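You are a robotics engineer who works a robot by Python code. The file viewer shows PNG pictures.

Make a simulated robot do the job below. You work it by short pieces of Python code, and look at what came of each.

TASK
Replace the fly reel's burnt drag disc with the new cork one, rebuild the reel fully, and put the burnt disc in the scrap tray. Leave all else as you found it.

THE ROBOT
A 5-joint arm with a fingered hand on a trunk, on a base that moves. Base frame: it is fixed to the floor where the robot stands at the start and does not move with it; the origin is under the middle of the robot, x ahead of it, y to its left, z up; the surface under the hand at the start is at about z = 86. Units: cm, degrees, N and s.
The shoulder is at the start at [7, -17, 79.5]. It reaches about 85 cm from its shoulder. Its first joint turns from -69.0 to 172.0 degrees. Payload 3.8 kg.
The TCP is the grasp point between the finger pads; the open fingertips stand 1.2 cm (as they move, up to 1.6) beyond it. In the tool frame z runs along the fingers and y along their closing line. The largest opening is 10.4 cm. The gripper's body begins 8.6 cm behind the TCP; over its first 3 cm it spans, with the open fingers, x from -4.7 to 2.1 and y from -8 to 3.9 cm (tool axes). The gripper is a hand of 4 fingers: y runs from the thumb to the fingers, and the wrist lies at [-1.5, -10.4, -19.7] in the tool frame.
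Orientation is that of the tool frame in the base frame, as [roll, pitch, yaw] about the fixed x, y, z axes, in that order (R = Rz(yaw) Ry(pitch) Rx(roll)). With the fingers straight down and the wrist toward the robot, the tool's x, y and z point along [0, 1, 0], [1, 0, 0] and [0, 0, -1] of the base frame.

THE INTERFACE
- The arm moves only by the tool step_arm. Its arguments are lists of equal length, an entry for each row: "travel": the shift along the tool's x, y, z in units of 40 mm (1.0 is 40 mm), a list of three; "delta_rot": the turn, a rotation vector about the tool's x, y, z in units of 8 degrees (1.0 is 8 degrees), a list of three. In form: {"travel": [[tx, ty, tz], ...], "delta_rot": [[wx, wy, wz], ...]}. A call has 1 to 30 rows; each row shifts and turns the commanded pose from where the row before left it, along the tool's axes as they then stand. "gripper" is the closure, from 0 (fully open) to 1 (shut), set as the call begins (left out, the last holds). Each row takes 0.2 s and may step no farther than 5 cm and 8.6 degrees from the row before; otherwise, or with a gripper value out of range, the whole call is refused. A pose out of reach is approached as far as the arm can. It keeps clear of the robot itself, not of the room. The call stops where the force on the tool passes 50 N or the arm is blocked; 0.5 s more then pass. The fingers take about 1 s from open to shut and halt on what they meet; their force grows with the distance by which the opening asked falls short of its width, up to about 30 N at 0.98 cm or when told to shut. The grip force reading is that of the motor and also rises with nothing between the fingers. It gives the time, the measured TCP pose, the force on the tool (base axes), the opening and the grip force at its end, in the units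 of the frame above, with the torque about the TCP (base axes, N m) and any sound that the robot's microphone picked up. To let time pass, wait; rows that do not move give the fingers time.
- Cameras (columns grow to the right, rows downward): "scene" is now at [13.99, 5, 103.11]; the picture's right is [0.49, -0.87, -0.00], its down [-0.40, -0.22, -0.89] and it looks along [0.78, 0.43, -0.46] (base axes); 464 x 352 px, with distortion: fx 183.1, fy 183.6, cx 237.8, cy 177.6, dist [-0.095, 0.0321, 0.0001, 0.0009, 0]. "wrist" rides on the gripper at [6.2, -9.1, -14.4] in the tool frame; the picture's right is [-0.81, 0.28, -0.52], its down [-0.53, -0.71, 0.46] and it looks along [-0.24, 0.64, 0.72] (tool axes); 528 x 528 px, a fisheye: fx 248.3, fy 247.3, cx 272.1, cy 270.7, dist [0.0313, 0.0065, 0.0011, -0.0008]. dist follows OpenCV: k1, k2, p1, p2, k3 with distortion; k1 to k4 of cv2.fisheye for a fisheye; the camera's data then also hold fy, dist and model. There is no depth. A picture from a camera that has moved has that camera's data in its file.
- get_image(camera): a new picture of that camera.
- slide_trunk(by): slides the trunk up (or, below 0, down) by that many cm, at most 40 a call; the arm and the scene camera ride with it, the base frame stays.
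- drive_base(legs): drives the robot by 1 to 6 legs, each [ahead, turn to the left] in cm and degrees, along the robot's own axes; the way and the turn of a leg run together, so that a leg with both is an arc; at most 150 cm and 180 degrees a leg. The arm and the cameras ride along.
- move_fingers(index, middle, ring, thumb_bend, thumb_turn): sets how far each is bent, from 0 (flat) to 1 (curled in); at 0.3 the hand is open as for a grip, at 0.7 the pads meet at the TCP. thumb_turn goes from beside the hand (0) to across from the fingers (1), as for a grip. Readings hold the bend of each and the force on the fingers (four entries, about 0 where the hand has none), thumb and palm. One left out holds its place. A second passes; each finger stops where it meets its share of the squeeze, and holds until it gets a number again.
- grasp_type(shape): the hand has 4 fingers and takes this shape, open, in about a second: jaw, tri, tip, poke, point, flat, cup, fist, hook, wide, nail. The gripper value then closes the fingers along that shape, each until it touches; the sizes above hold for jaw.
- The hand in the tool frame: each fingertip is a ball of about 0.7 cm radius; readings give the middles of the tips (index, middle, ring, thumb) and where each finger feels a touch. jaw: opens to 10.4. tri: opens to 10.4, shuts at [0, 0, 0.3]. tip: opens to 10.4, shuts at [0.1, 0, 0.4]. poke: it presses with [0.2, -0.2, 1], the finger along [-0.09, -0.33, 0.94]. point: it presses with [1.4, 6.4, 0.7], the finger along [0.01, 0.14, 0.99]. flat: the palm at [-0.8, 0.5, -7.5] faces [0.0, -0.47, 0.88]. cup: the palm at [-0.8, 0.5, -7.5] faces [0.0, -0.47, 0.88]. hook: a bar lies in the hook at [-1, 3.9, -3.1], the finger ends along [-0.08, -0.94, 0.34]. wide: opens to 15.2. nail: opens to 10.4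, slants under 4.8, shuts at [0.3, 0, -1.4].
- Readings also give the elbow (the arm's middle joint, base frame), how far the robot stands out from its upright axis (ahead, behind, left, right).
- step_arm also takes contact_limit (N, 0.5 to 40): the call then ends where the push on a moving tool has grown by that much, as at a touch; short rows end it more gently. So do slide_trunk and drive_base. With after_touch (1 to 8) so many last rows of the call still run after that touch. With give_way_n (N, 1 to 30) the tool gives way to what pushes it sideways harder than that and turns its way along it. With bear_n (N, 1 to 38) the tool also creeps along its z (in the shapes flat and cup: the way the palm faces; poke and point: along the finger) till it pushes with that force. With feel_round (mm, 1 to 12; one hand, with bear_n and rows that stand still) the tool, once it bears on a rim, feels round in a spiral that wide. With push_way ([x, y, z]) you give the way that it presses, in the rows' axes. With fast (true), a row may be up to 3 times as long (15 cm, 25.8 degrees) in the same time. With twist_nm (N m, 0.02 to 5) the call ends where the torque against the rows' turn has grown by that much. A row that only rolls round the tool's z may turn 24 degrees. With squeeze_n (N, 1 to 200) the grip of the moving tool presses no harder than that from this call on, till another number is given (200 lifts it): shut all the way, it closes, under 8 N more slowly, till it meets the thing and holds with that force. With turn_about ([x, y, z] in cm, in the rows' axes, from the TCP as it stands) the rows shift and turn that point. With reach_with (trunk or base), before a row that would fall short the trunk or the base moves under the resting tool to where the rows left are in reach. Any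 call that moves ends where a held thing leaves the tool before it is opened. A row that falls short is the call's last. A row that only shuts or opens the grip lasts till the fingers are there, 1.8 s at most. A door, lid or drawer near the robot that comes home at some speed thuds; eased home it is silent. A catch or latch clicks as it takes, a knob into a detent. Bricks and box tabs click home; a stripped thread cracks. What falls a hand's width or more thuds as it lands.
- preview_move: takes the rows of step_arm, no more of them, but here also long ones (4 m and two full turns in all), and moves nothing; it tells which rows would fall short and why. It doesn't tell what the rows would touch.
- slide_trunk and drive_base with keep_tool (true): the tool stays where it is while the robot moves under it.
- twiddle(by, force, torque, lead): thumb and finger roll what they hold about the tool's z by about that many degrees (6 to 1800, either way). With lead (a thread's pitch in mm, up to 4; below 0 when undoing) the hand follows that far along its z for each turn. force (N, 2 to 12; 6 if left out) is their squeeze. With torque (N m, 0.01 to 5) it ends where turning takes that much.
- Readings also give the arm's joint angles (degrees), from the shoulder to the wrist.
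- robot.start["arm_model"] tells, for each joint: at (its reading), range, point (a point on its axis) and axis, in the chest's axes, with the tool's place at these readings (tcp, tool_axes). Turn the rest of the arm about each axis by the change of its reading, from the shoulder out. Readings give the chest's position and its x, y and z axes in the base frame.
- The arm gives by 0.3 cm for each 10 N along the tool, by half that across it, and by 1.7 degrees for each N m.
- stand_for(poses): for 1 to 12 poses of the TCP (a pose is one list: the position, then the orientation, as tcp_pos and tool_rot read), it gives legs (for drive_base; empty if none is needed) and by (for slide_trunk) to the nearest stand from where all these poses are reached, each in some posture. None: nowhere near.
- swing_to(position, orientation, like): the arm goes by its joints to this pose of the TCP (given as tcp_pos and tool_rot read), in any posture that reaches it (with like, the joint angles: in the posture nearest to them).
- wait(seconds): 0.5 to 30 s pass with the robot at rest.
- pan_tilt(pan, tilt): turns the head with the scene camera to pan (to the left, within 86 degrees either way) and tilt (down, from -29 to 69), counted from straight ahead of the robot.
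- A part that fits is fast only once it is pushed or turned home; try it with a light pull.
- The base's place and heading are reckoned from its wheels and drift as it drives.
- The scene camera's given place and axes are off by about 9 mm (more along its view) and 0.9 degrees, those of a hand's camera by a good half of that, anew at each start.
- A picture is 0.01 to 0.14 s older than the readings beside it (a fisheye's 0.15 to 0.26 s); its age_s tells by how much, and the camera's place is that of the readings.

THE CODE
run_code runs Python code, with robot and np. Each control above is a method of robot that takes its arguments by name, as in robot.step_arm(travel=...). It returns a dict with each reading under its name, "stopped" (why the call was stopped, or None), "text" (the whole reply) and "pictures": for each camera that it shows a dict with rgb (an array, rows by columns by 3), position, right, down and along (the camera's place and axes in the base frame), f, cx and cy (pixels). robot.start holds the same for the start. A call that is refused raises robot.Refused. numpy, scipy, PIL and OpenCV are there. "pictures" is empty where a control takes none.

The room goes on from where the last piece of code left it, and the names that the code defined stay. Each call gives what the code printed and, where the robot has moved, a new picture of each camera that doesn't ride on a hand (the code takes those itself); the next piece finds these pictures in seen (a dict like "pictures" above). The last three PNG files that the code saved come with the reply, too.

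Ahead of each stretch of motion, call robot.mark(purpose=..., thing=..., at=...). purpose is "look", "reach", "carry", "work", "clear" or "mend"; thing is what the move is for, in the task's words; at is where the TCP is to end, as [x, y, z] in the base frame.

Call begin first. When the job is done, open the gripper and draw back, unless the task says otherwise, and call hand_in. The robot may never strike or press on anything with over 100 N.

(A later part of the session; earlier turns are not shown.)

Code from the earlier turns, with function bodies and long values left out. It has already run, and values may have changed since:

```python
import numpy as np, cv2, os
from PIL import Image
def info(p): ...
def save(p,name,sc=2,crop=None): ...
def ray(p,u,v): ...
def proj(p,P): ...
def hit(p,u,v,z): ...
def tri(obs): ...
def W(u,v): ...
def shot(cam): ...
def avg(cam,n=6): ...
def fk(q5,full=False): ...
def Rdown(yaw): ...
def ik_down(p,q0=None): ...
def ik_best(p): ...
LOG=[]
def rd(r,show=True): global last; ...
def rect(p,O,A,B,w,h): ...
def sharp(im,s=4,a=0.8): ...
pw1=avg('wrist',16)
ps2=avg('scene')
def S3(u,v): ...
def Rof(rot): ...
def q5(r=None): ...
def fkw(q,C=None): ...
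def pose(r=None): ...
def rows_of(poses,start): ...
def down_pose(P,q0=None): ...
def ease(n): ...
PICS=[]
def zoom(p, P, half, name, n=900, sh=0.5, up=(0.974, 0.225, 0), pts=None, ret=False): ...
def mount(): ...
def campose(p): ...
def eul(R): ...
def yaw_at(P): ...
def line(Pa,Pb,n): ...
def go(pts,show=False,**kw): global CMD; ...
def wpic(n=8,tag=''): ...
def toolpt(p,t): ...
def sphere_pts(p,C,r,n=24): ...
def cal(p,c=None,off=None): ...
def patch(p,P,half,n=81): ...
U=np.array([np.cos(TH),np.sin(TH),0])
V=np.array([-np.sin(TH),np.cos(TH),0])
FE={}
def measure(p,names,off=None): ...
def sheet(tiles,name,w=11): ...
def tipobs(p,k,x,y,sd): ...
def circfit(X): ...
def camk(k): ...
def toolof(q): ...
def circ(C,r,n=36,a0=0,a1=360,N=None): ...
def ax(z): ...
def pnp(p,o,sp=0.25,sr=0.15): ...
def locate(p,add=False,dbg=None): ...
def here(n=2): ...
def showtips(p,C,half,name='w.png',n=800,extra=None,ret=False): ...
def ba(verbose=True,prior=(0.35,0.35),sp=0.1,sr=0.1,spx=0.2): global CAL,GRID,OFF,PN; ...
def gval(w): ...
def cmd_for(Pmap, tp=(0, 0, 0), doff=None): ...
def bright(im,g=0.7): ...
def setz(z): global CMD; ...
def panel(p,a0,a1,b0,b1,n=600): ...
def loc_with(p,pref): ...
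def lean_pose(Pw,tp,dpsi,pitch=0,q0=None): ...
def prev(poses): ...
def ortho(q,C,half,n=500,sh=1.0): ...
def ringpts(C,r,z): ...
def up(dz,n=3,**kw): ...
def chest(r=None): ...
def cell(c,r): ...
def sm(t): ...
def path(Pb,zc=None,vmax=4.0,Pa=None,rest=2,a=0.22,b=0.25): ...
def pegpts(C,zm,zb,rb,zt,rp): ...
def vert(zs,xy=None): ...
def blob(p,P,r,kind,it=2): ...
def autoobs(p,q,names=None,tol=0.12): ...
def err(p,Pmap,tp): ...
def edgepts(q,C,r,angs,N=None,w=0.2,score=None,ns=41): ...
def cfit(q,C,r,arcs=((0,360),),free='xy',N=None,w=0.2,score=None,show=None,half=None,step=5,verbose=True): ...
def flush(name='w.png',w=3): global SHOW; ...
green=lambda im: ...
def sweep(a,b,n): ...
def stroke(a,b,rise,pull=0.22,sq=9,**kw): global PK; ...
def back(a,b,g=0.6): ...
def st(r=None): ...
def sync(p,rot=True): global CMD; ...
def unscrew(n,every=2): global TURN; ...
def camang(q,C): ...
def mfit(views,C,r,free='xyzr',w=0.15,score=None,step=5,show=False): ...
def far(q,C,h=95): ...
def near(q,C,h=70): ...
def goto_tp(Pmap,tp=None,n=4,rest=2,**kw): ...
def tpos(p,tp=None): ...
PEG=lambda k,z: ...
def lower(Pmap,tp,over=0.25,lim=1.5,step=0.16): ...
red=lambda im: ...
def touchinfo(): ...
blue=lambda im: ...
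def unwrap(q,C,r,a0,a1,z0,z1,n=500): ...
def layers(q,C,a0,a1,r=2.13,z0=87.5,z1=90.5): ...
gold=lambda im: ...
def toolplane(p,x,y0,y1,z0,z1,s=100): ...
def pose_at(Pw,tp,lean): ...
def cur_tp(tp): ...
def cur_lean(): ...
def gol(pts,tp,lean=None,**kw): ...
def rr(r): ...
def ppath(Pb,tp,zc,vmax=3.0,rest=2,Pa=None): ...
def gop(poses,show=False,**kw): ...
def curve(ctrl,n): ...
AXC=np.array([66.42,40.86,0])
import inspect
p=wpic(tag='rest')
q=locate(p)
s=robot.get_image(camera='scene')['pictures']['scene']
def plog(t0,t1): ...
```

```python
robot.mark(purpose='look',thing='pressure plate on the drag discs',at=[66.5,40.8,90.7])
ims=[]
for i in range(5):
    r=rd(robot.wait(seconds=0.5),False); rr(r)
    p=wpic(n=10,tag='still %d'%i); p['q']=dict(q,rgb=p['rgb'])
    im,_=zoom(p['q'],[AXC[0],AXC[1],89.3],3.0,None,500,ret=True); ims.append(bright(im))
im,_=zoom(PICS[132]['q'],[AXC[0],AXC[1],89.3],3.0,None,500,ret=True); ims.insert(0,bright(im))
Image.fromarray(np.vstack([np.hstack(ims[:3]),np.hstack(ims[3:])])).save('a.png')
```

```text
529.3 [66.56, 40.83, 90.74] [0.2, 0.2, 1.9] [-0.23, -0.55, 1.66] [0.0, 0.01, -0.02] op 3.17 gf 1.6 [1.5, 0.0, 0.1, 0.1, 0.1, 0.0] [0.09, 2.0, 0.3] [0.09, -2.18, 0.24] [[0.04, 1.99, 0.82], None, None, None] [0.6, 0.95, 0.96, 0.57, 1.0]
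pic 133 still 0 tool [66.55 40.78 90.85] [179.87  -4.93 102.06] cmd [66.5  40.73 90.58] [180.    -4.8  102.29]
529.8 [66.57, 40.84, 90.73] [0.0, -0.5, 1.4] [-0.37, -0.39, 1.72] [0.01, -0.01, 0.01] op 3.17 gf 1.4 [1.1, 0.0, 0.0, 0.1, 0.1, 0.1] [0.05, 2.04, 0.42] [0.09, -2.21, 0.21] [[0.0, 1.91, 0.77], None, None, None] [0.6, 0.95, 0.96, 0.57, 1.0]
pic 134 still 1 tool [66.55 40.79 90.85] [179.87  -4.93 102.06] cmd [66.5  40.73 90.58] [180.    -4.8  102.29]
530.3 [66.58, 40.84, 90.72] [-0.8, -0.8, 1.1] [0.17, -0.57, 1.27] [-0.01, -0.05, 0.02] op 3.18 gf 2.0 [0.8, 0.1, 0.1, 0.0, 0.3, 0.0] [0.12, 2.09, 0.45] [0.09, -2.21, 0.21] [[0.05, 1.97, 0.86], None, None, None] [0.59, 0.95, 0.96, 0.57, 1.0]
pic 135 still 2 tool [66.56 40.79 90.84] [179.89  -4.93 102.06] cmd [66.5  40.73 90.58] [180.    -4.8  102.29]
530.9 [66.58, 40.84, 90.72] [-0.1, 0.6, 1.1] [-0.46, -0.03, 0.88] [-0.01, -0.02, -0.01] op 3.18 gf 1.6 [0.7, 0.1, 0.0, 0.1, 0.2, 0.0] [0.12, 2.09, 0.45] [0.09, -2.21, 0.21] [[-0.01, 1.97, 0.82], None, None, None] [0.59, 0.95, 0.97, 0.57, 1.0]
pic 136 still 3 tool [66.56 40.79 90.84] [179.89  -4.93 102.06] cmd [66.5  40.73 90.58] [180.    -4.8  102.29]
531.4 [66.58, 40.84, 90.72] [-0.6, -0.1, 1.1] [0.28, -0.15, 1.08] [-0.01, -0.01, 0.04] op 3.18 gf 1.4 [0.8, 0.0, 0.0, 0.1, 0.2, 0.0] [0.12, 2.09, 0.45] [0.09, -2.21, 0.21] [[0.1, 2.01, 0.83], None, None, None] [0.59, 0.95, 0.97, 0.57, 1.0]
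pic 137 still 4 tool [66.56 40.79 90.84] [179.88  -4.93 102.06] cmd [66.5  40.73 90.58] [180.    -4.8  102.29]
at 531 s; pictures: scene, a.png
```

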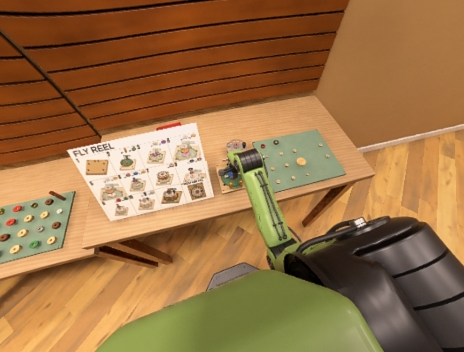

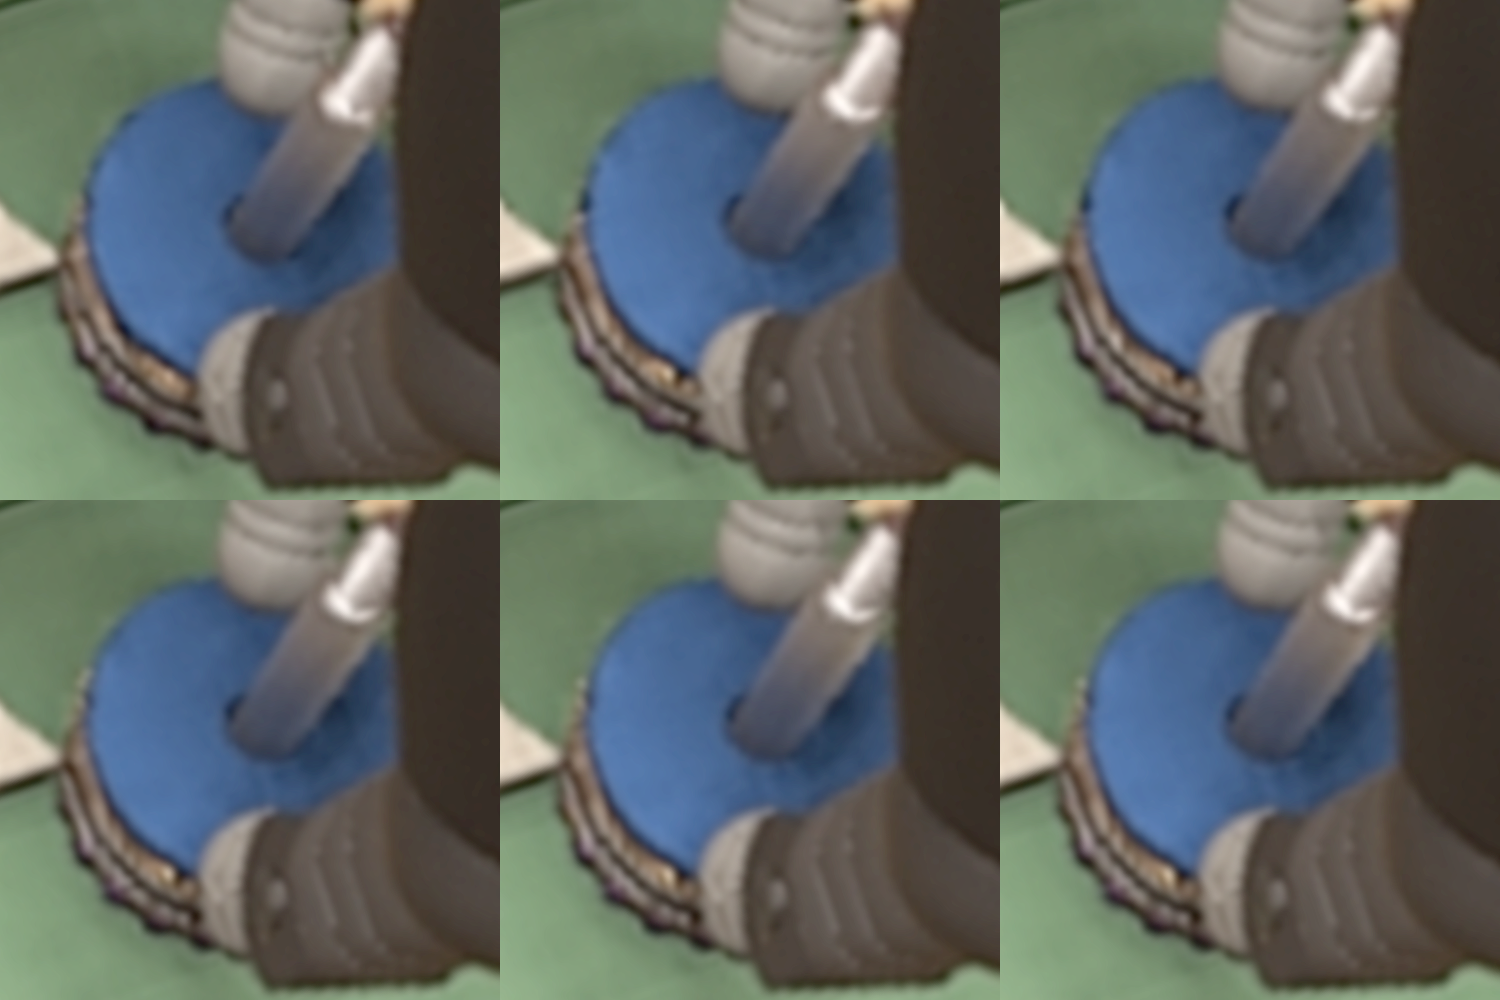

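```python
ims=[]
for i in [93,94,95,96,97,98,111,112,113,116,117,131]:
    p=PICS[i]
    if 'q' not in p: locate(p)
    im,_=zoom(p['q'],[AXC[0]-0.6,AXC[1]+0.3,89.3],2.8,None,400,ret=True); im=bright(im).copy()
    cv2.putText(im,'%d z%.2f op%.2f'%(i,p['P'][2],p['r']['opening']),(5,20),0,0.6,(255,255,0),2); ims.append(im)
Image.fromarray(np.vstack([np.hstack(ims[k:k+4]) for k in (0,4,8)])).save('a.png')
ims=[]
for i in [83,84,85,87,88,101,103,120,121,122,124,125]:
    p=PICS[i]
    if 'q' not in p: locate(p)
    im,_=zoom(p['q'],[AXC[0]-0.6,AXC[1]+0.3,89.5],2.8,None,400,ret=True); im=bright(im).copy()
    cv2.putText(im,'%d z%.2f op%.2f'%(i,p['P'][2],p['r']['opening']),(5,20),0,0.6,(255,255,0),2); ims.append(im)
Image.fromarray(np.vstack([np.hstack(ims[k:k+4]) for k in (0,4,8)])).save('b.png')
```

```text
at 531 s; pictures: a.png, b.png
```

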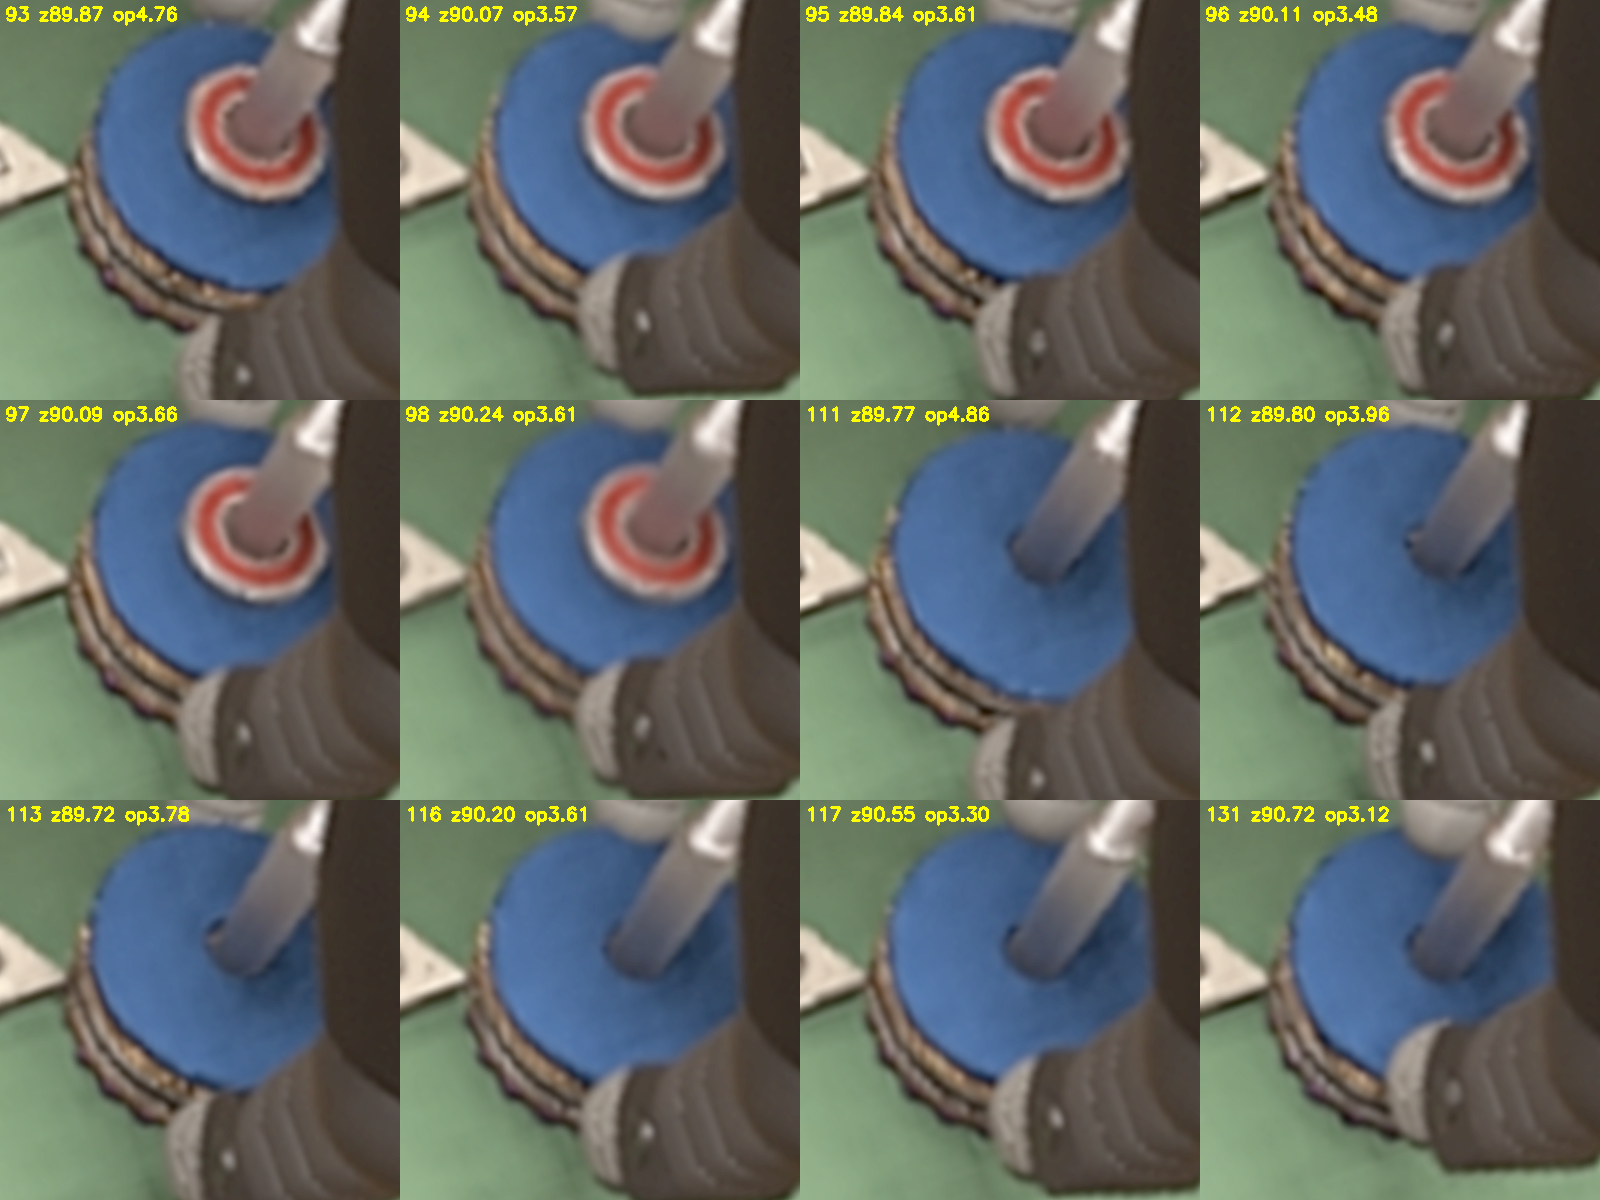

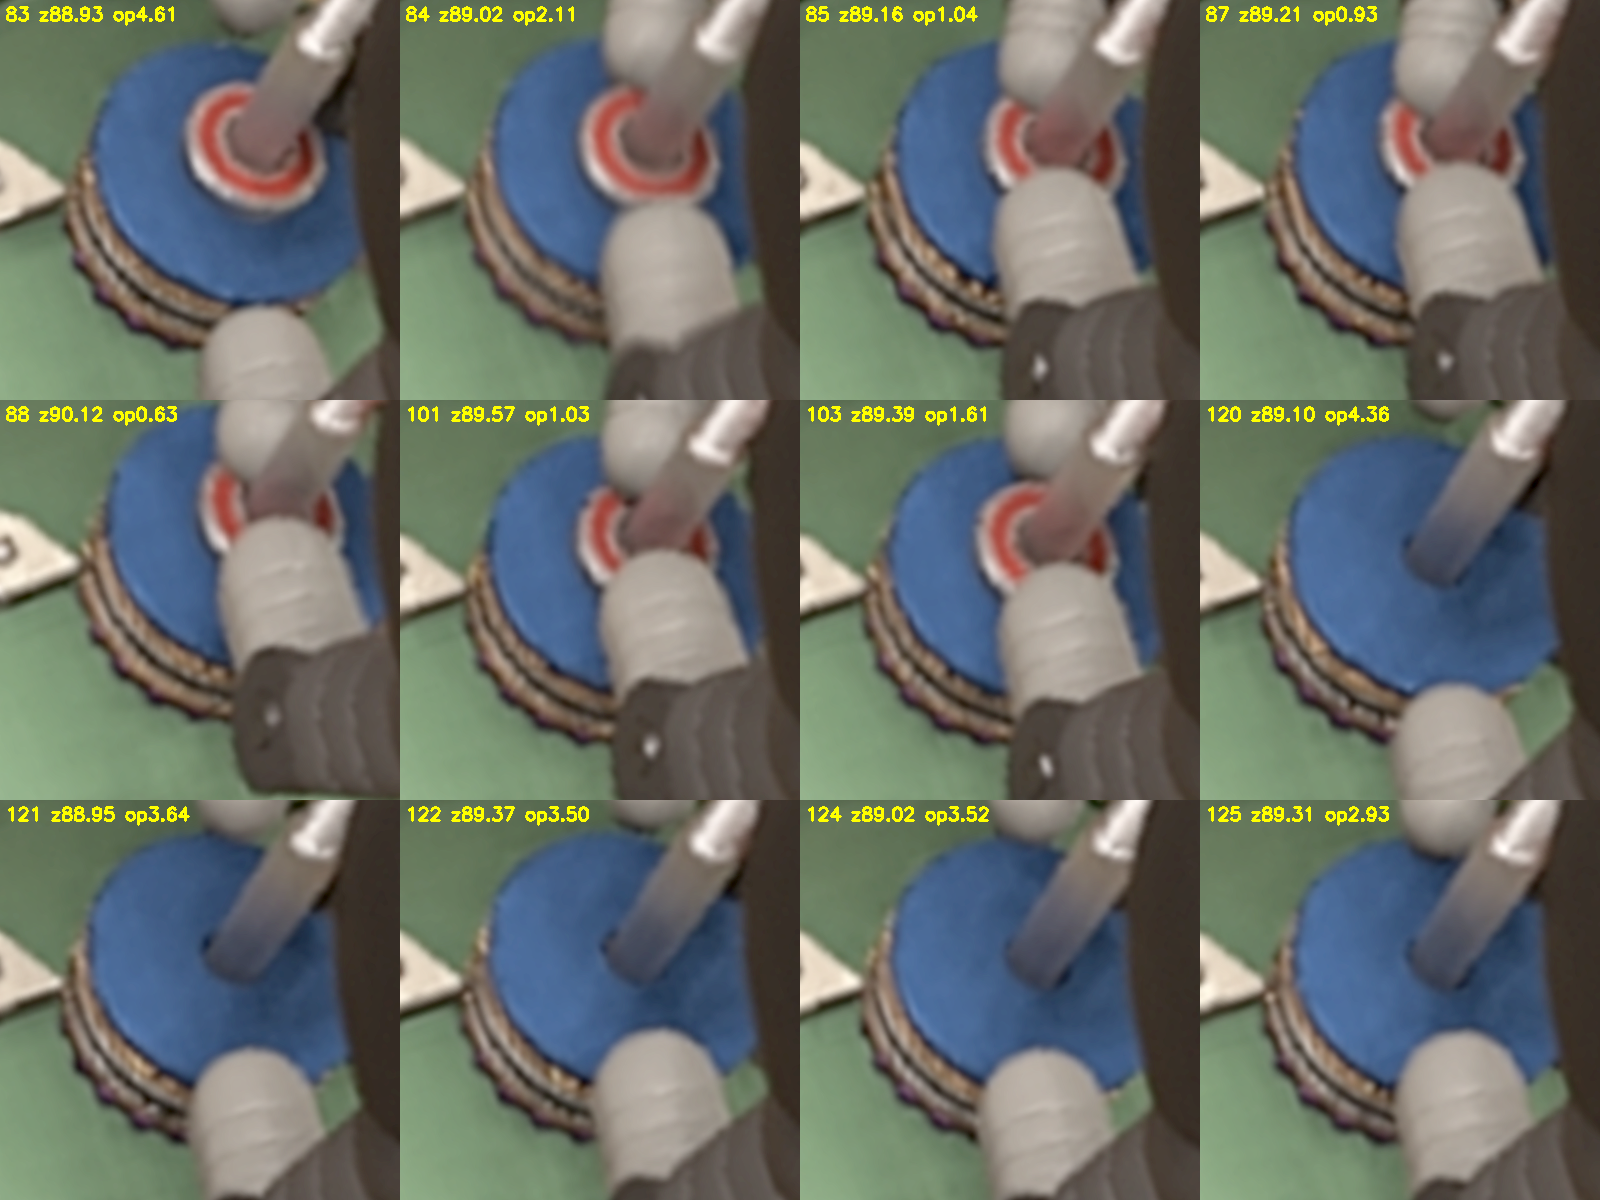

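```python
g=globals()
for k,v in list(g.items()):
    if isinstance(v,dict) and 'rgb' in v: print(k,v['rgb'].shape,np.round(v.get('position',[0,0,0]),1))
    elif isinstance(v,np.ndarray) and v.ndim==3: print('arr',k,v.shape)
    elif isinstance(v,list) and v and isinstance(v[0],dict) and 'rgb' in v[0]: print('list',k,len(v),np.round(v[0]['position'],1))
print([k for k,v in g.items() if callable(v) and not k.startswith('_')])
```

```text
s (352, 464, 3) [ 24.8  39.6 153.2]
ps (352, 464, 3) [ 14.    5.  103.1]
pw (528, 528, 3) [ 50.4   9.8 116.2]
ps0 (352, 464, 3) [ 14.    5.  103.1]
pw0 (528, 528, 3) [ 50.4   9.8 116.2]
p (528, 528, 3) [ 56.4  43.8 104.1]
q (528, 528, 3) [ 56.5  43.7 105.9]
pw1 (528, 528, 3) [ 25.4  44.9 116.1]
ps1 (352, 464, 3) [  5.2  13.9 103.1]
pw2 (528, 528, 3) [ 57.3  64.  156.1]
ps2 (352, 464, 3) [ 24.8  39.7 138.2]
qq (528, 528, 3) [ 72.   43.6 103.1]
qa (528, 528, 3) [ 56.4  43.7 108.4]
list PICS 138 [ 57.   41.  122.1]
pp (528, 528, 3) [ 56.5  43.8 105.7]
arr im (400, 400, 3)
p0 (528, 528, 3) [ 57.   41.  122.1]
p1 (528, 528, 3) [ 55.3  44.1 113.4]
p2 (528, 528, 3) [ 55.3  44.1 113.4]
p24 (528, 528, 3) [ 74.6  34.2 103.6]
q26 (528, 528, 3) [ 55.9  43.5 109.4]
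q0 (528, 528, 3) [ 57.2  41.1 122.6]
q2 (528, 528, 3) [ 55.4  44.  113.7]
pA (528, 528, 3) [ 57.6  43.4 107.7]
pk (528, 528, 3) [ 58.8  36.6 105.2]
list Qs 3 [ 58.7  36.5 102.4]
q79 (528, 528, 3) [ 72.   43.6 103.1]
q80 (528, 528, 3) [ 55.7  43.3 109.2]
arr m (600, 200, 3)
pa (528, 528, 3) [ 56.5  43.7 108.2]
sc (352, 464, 3) [ 24.8  39.7 153.2]
q108 (528, 528, 3) [ 52.6  34.6 100.6]
pb (528, 528, 3) [ 52.7  35.  104.5]
['v', 'info', 'save', 'Rot', 'ray', 'proj', 'hit', 'tri', 'W', 'shot', 'avg', 'least_squares', 'fk', 'Rdown', 'ik_down', 'ik_best', 'rd', 'rect', 'sharp', 'S3', 'Rof', 'chest', 'q5', 'fkw', 'pose', 'rows_of', 'down_pose', 'ease', 'wpic', 'zoom', 'rr', 'mount', 'campose', 'eul', 'yaw_at', 'line', 'go', 'toolpt', 'sphere_pts', 'cal', 'patch', 'blob', 'measure', 'sheet', 'ba', 'tipobs', 'circfit', 'camk', 'toolof', 'circ', 'ax', 'autoobs', 'pnp', 'locate', 'st', 'here', 'showtips', 'gval', 'cmd_for', 'bright', 'setz', 'panel', 'loc_with', 'lean_pose', 'gop', 'prev', 'ortho', 'ringpts', 'up', 'cell', 'sm', 'path', 'pegpts', 'vert', 'err', 'edgepts', 'cfit', 'flush', 'green', 'f', 'sweep', 'stroke', 'back', 'unscrew', 'sync', 'camang', 'mfit', 'far', 'near', 'goto_tp', 'tpos', 'PEG', 'lower', 'red', 'touchinfo', 'blue', 'unwrap', 'layers', 'gold', 'toolplane', 'pose_at', 'cur_tp', 'cur_lean', 'gol', 'ppath', 'curve', 'plog']
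at 531 s; pictures: none, as the robot has not moved
```

```python
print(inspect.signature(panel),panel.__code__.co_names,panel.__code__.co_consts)
save(bright(pw1['rgb']),'a.png',2)
save(bright(PICS[0]['rgb']),'b.png',2)
save(ps2['rgb'],'c.png',3)
```

```text
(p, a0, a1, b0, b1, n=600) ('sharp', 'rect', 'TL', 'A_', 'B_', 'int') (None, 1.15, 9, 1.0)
at 531 s; pictures: a.png, b.png, c.png
```

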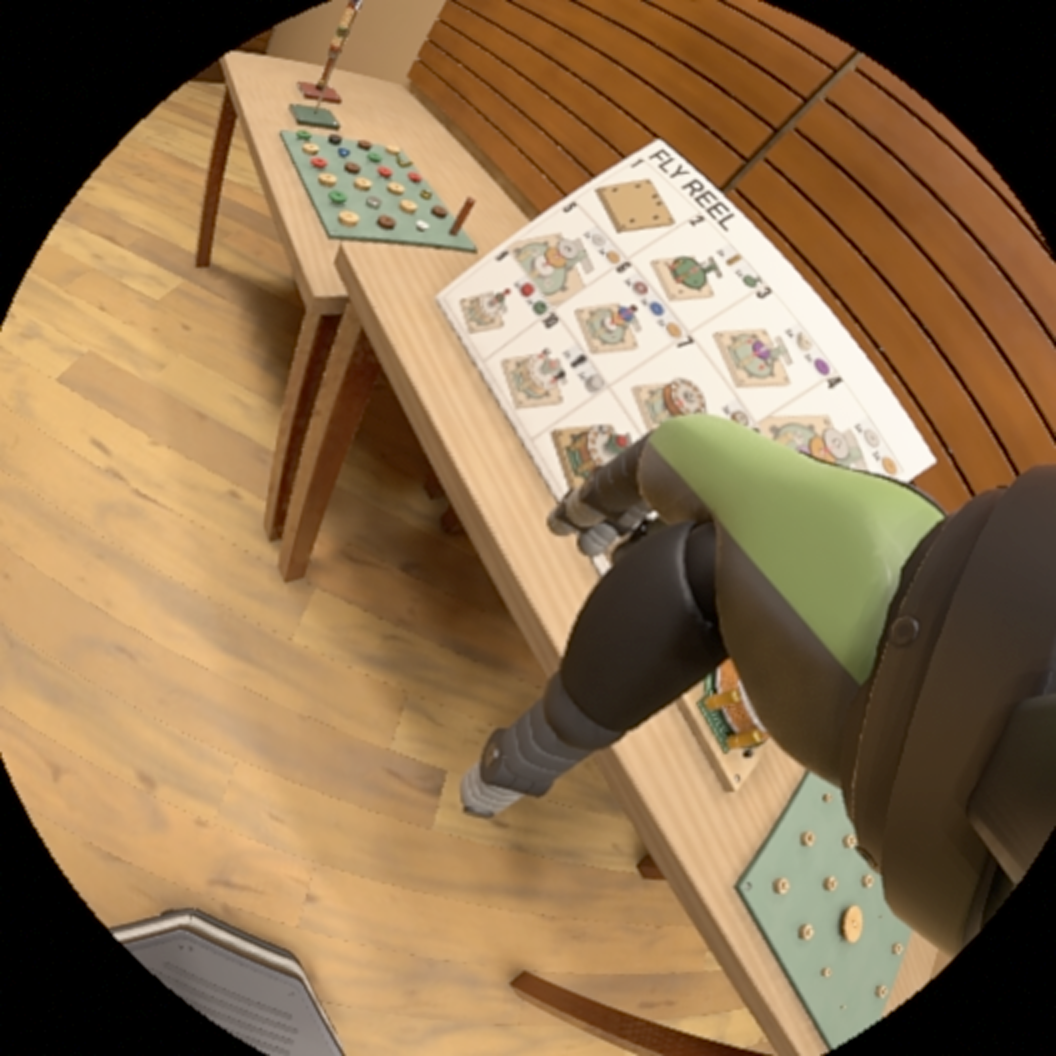

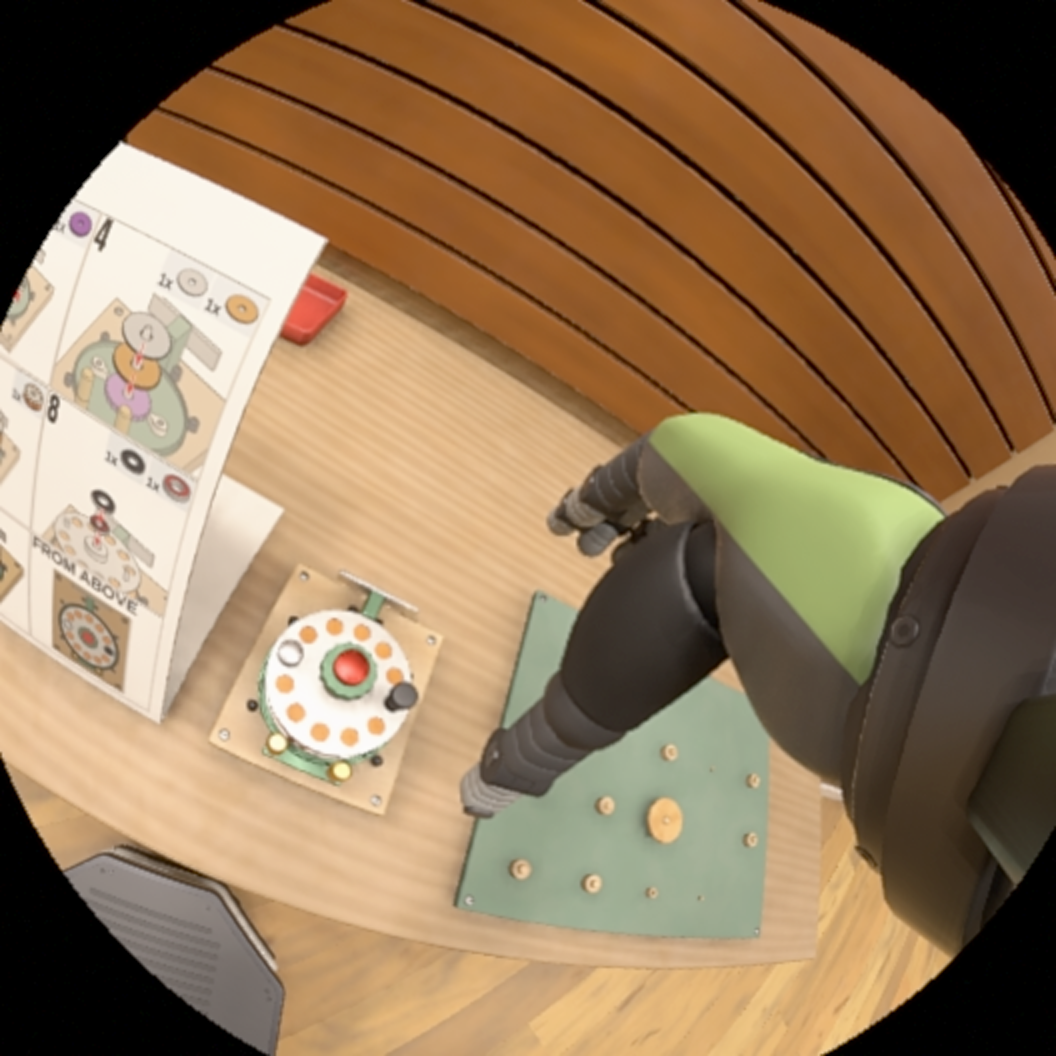

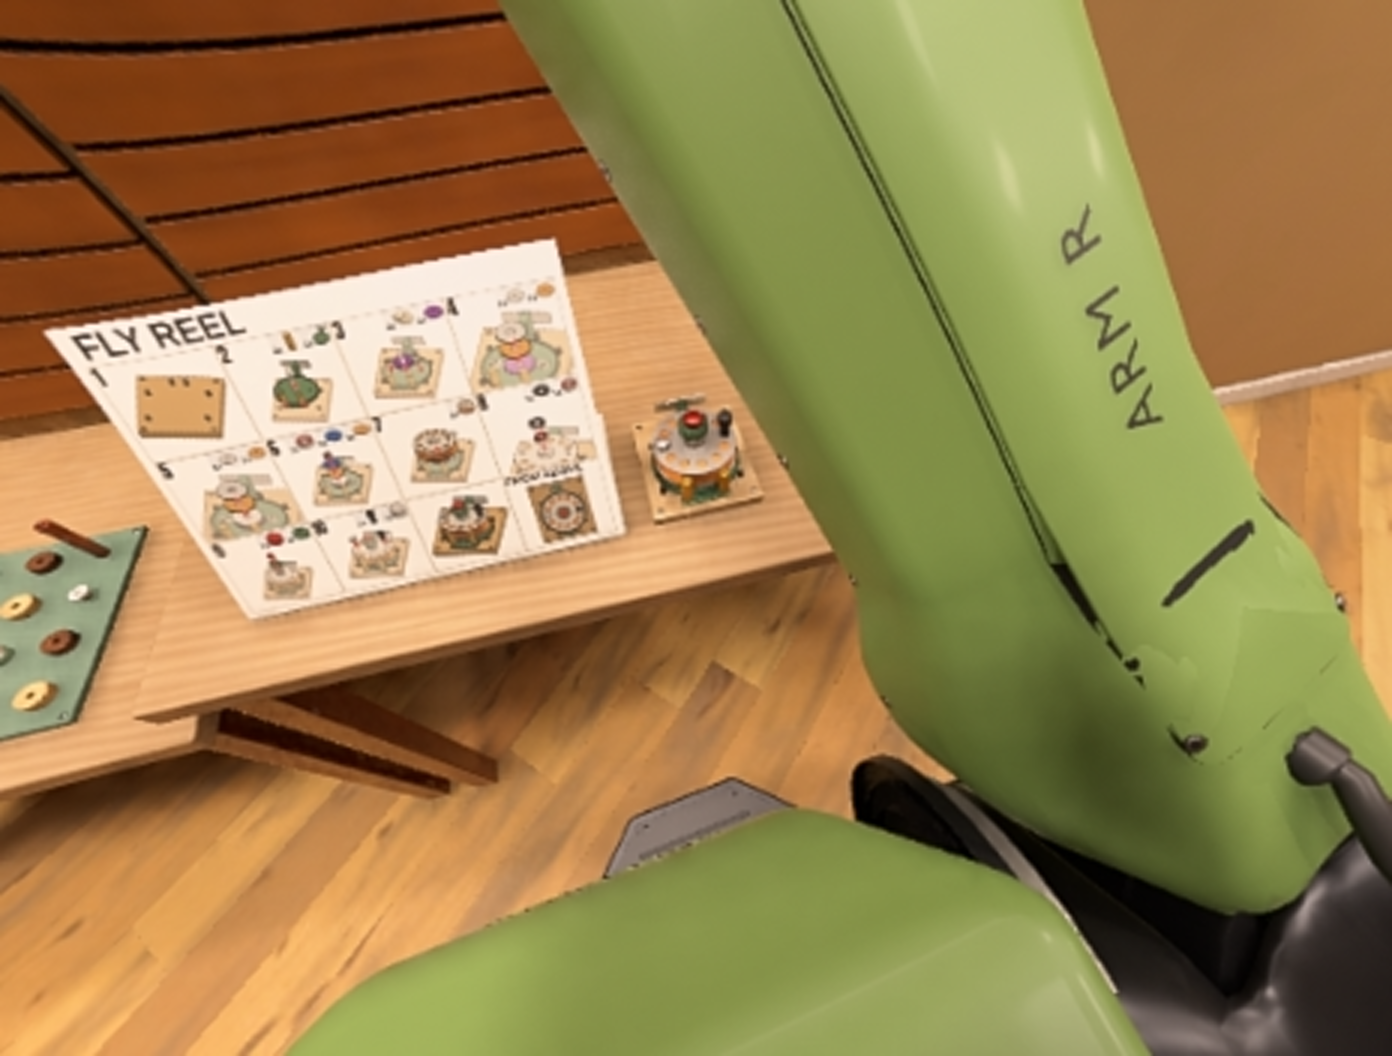

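```python
def zpx(p,u,v,halfpx,n=700,up=(0,0,1)):
    d=ray(p,u,v); d=np.array(d[1] if isinstance(d,tuple) else d); d=d/np.linalg.norm(d)
    P=np.array(p['position'])+20*d
    return zoom(p,P,halfpx*20/p['f'],None,n,up=up,ret=True)[0]
a=zpx(PICS[0],85,185,50); b=zpx(pw1,312,160,28); c=zpx(pw1,278,130,28)
# the widest, lowest side view of the stack
best=[i for i,p in enumerate(PICS) if p['r']['time']>410]
d=zoom(PICS[83]['q'],[AXC[0]-1.2,AXC[1]+1.3,89.1],1.6,None,700,up=(0,0,1),ret=True)[0]
Image.fromarray(np.vstack([np.hstack([a,b]),np.hstack([c,bright(d)])])).save('a.png')
```

```text
at 531 s; pictures: a.png
```

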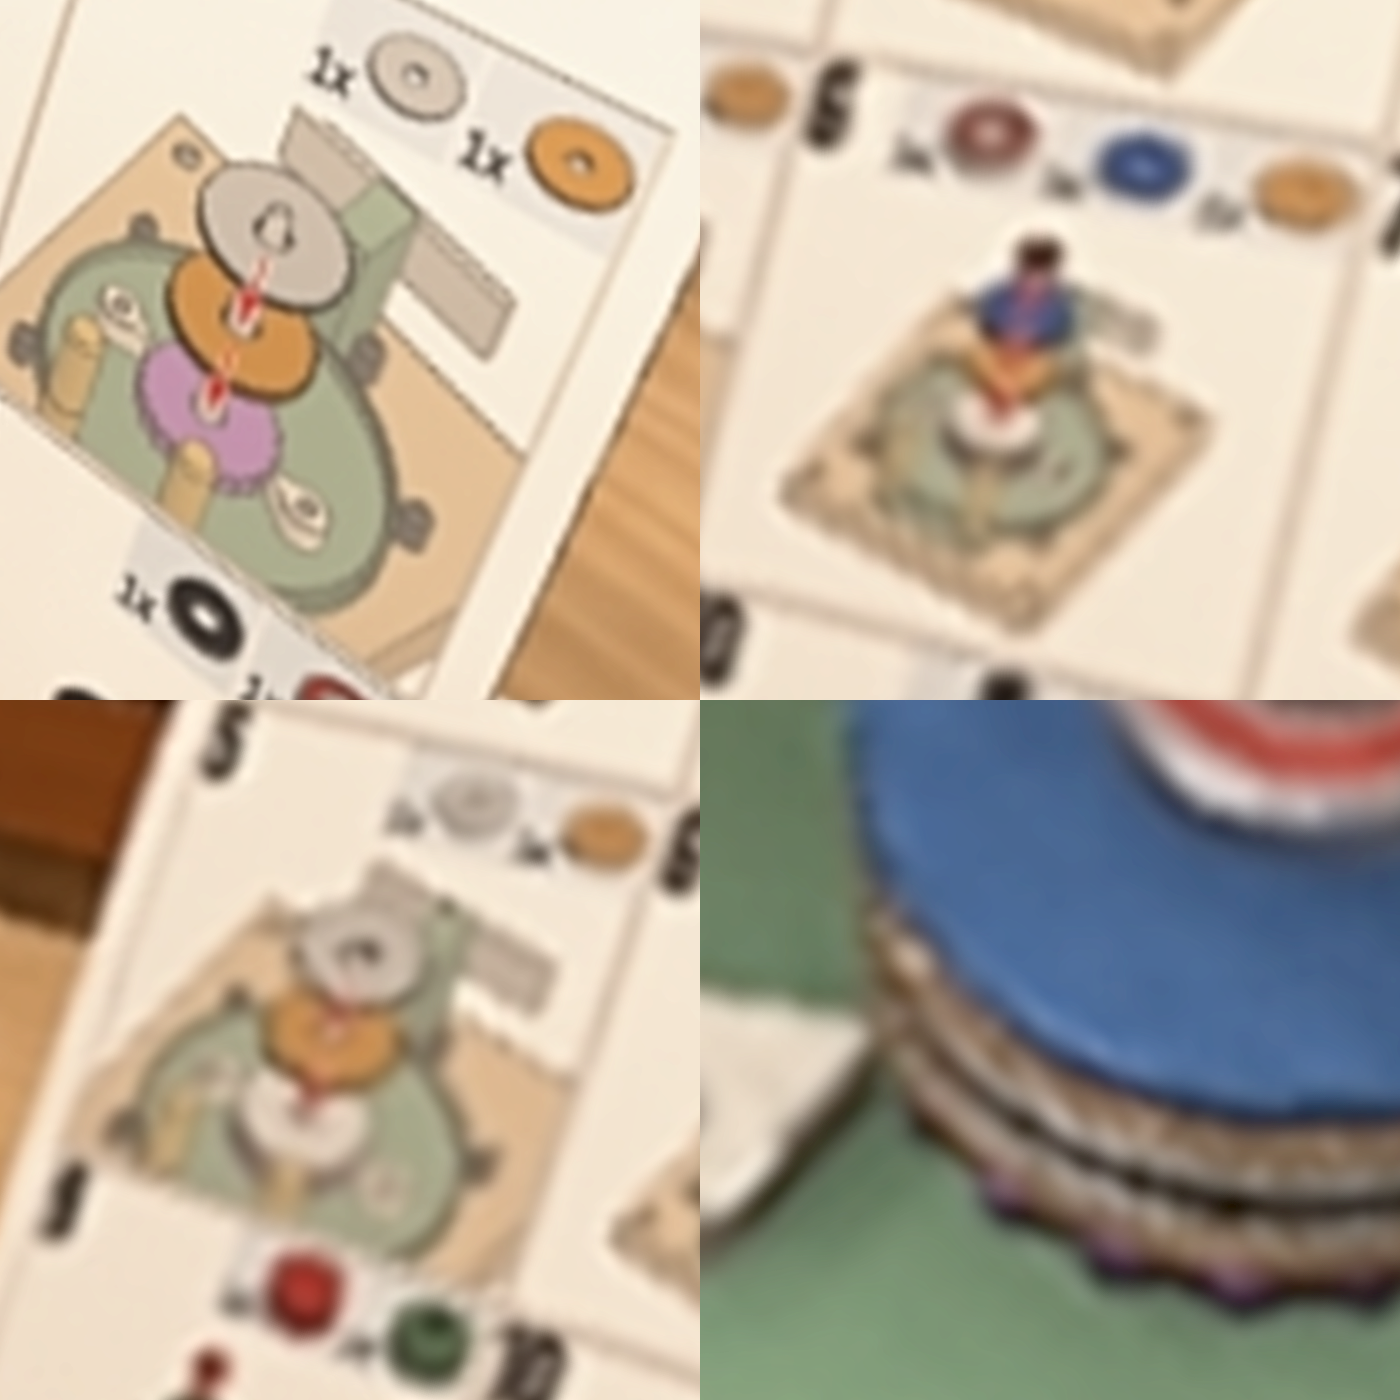

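```python
SHOW=[]
for i in [111,118,119,120,123,128,129,130,132]:
    p=PICS[i]
    if 'q' not in p: locate(p)
    C=np.r_[AXC[:2],89.89]; print(i,p['P'].round(2),end=' ')
    cfit(p['q'],C,2.05,arcs=((25,150),),free='xy',score=blue,show=i in(118,120,132))
vs=[(PICS[i]['q'],((25,110),)) for i in (118,119,128,129)]
mfit(vs,np.r_[AXC[:2],89.89],2.05,free='xyr',score=blue)
# new cork
for i in range(len(PICS)):
    p=PICS[i]
    if 'q' in p and i in (0,24,25,67,68,69):
        q=p['q']; C=PEG('p21',88.08); uv=proj(q,C); print(i,uv.round(0),np.linalg.norm(q['position']-C).round(1),end=' ')
        try: cfit(q,C,2.08,arcs=far(q,C,110)[1],free='xyr',score=red,show=i in(0,68))
        except Exception as e: print(e)
flush('a.png')
for k in FE: print(k,np.round(FE[k][0],2),FE[k][1:])
```

```text
111 [66.57 40.85 89.77] circle [66.28 40.88 89.89] r 2.050 tilt [0. 0.] inl 25/25 rms 0.022
118 [66.5  40.76 93.28] circle [66.35 40.94 89.89] r 2.050 tilt [0. 0.] inl 24/25 rms 0.023
119 [66.55 40.76 89.51] circle [66.31 40.94 89.89] r 2.050 tilt [0. 0.] inl 24/25 rms 0.025
120 [66.43 40.76 89.1 ] circle [66.34 40.95 89.89] r 2.050 tilt [0. 0.] inl 25/25 rms 0.024
123 [66.41 40.83 88.99] circle [66.37 40.94 89.89] r 2.050 tilt [0. 0.] inl 20/25 rms 0.022
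128 [66.44 40.72 93.3 ] circle [66.31 40.88 89.89] r 2.050 tilt [0. 0.] inl 25/25 rms 0.019
129 [66.56 40.79 90.75] circle [66.29 40.87 89.89] r 2.050 tilt [0. 0.] inl 25/25 rms 0.020
130 [66.54 40.73 89.86] circle [66.32 40.88 89.89] r 2.050 tilt [0. 0.] inl 24/25 rms 0.021
132 [66.51 40.78 90.72] circle [66.31 40.91 89.89] r 2.050 tilt [0. 0.] inl 23/25 rms 0.022
mfit [66.35 40.83 89.89] r 2.112 inl 55/68 rms 0.022
0 [333. 410.] 48.7 circle [72.48 10.3  88.08] r 2.097 tilt [0. 0.] inl 33/44 rms 0.023
24 [389. 453.] 28.6 circle [72.57 10.42 88.08] r 2.098 tilt [0. 0.] inl 37/44 rms 0.022
25 [407. 459.] 27.2 circle [72.52 10.34 88.08] r 2.097 tilt [0. 0.] inl 36/45 rms 0.028
67 [368. 459.] 24.1 circle [72.53 10.36 88.08] r 2.092 tilt [0. 0.] inl 40/44 rms 0.027
68 [376. 463.] 23.7 circle [72.57 10.44 88.08] r 2.122 tilt [0. 0.] inl 38/44 rms 0.028
69 [376. 463.] 23.5 circle [72.56 10.41 88.08] r 2.113 tilt [0. 0.] inl 36/44 rms 0.022
h0 [70.04 41.63 91.13] [0.57, 'hole']
h1 [69.15 43.28 91.13] [0.57, 'hole']
h2 [67.56 44.27 91.13] [0.57, 'hole']
h4 [64.06 43.46 91.13] [0.57, 'hole']
h5 [63.06 41.87 91.13] [0.57, 'hole']
h6 [62.98 40.02 91.14] [0.57, 'hole']
h7 [63.84 38.37 91.13] [0.57, 'hole']
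h8 [65.44 37.37 91.14] [0.57, 'hole']
h10 [ 59.47  57.59 136.89] [0.57, 'hole']
h11 [69.95 39.77 91.13] [0.57, 'hole']
p00 [62.84 22.12 87.56] [0.85, 'peg']
p01 [69.48 23.64 87.57] [0.85, 'peg']
p02 [76.14 25.15 87.43] [0.6, 'peg']
p10 [64.36 15.48 87.56] [0.85, 'peg']
p11 [71.   17.   87.57] [0.85, 'peg']
p12 [77.64 18.51 87.55] [0.85, 'peg']
p13 [84.29 20.03 87.55] [0.85, 'peg']
p20 [65.87  8.83 87.45] [0.6, 'peg']
p21 [72.52 10.34 87.88] [1.9, 'peg']
p22 [79.16 11.88 87.55] [0.85, 'peg']
p41 [75.55 -2.94 87.56] [0.85, 'peg']
p42 [82.2  -1.42 87.56] [0.85, 'peg']
sFL [59.49 44.86 87.41] [0.4, 'grey']
sFR [61.95 34.15 87.41] [0.4, 'grey']
sBL [72.17 47.78 87.41] [0.4, 'grey']
kW [ 64.61  55.14 101.51] [0.85, 'dark']
k8 [ 63.38  60.72 101.59] [0.6, 'dark']
kC [ 69.49  53.44 109.12] [0.9, 'hole']
sBR [74.67 37.03 87.4 ] [0.4, 'grey']
at 531 s; pictures: a.png
```

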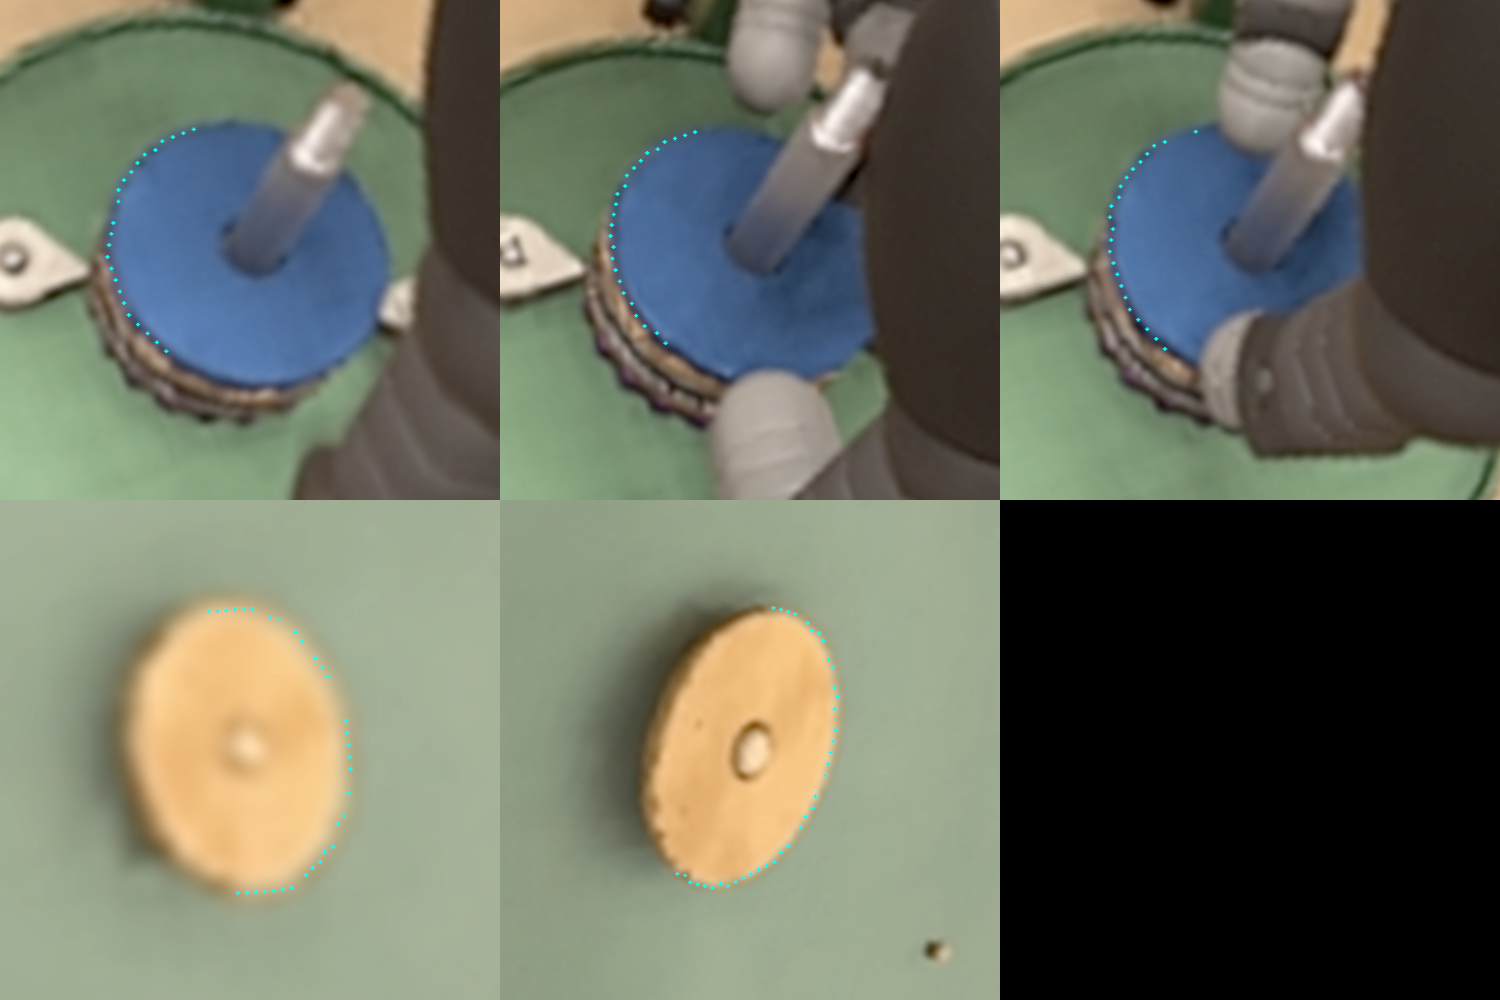

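```python
NG=np.array([0.2,-0.03,-0.8])   # tool point at the nail tips' height
robot.mark(purpose='mend',thing='blue pressure plate',at=[66.45,40.65,89.5])
sync(PICS[-1] if 'P' in PICS[-1] else PICS[132])
P0=cur_tp(NG); top=np.r_[AXC[:2],94.1]
r=gol(curve([P0,P0+[0,0,1.5],top],5),NG,gripper=0.6,squeeze_n=5); st()
r=rd(robot.grasp_type(shape='nail'),False); st()
p=wpic(tag='risen 5'); q=locate(p); sync(p)
SHOW=[]
C,_,_=cfit(q,np.r_[AXC[:2],89.89],2.08,arcs=((-110,100),),free='xy',score=blue,show=True)
C2,r2,_=cfit(q,np.r_[AXC[:2],89.89],2.08,arcs=((-110,100),),free='xyr',score=blue)
flush('a.png')
p_=PICS[121]; print('121',p_['P'],p_['P']+p_['R']@np.array([0.07,0.035,-0.94]))
```

```text
t 532.7  tcp [66.45, 40.7, 93.22] [-179.9, -4.5, 102.6] F [0.8, 0.5, 0.3] T [-0.01, -0.04, 0.0] open 4.3 ff [0.0, 0.0, 0.1, 0.1] tips [-0.02, 2.81, 0.39] [-0.04, -2.69, 0.19] cz 134.4 {}
t 533.6  tcp [66.45, 40.69, 93.23] [-179.9, -4.5, 102.6] F [-0.1, -0.3, 0.2] T [0.0, 0.05, 0.04] open 9.31 ff [0.1, 0.0, 0.0, 0.1] tips [0.01, 5.75, 0.18] [-0.03, -5.87, 0.18] cz 134.4 {}
pic 138 risen 5 tool [66.41 40.62 93.21] [179.99  -4.48 102.57] cmd [66.48 40.74 93.29] [180.   -4.8 102.3]
loc n 9 rms 0.07 tool [66.38 40.69 93.19] [-179.99   -4.54  102.61] -cmd [-0.1  -0.05 -0.1 ] -read [-0.07  0.   -0.04] -cam [-0.03  0.07 -0.02] sd [0.02 0.02 0.01]
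circle [66.37 40.86 89.89] r 2.080 tilt [0. 0.] inl 36/42 rms 0.023
circle [66.39 40.85 89.89] r 2.068 tilt [0. 0.] inl 37/42 rms 0.021
121 [66.52 40.82 88.95] [66.55 40.82 89.89]
at 534 s; pictures: scene, a.png
```

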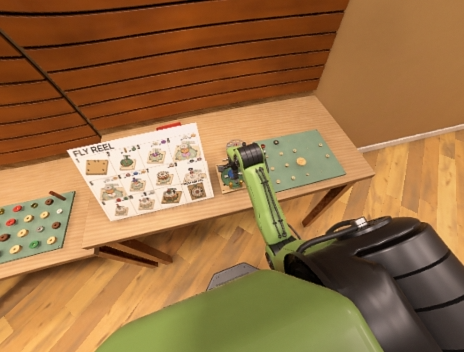

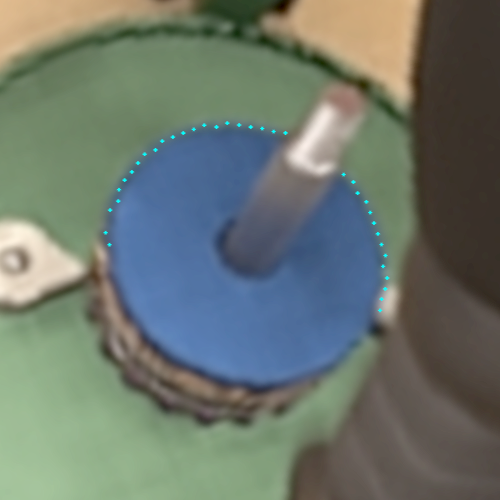

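```python
AXC=np.array([66.40,40.86,0])
robot.mark(purpose='reach',thing='blue pressure plate',at=[66.45,40.68,88.92])
P0=cur_tp(NG); Pb=np.r_[AXC[:2],90.2]
pts=curve([P0,np.r_[Pb[:2],P0[2]-0.5],Pb],8)+[Pb]*2
r=gol(pts,NG,gripper=0.603,squeeze_n=5); rr(r)
p=wpic(tag='nail above plate'); q=locate(p); print('tp',tpos(p,NG)); 
for k in (0,3): 
    b=p['P']+p['R']@np.array(r['fingertips'][k]); print('ball rel axis u,v,z',((b-AXC)@U).round(2),((b-AXC)@V).round(2),b[2].round(2))
zoom(q,[AXC[0],AXC[1],89.8],4.0,'a.png',700)
```

```text
536.3 [66.49, 40.81, 89.53] [-0.1, 0.7, 0.1] [0.12, -0.06, 0.2] [-0.02, 0.0, -0.02] op 4.23 gf 0.1 [0.0, 0.0, 0.0, 0.0, 0.0, 0.1] [0.12, 2.79, -1.37] [0.18, -2.91, -1.47] None [0.63, 0.93, 0.95, 0.42, 1.0]
pic 139 nail above plate tool [66.57 40.74 89.58] [-179.97   -4.8   102.34] cmd [66.46 40.74 89.39] [180.    -4.8  102.35]
loc n 6 rms 0.12 tool [66.47 40.8  89.49] [-179.87   -4.85  102.3 ] -cmd [0.01 0.06 0.11] -read [-0.02 -0.01 -0.04] -cam [-0.1   0.06 -0.08] sd [0.03 0.03 0.02]
tp [66.41 40.92 90.31]
ball rel axis u,v,z 2.85 -0.09 90.86
ball rel axis u,v,z -2.85 0.0 90.98
at 536 s; pictures: scene, a.png
```

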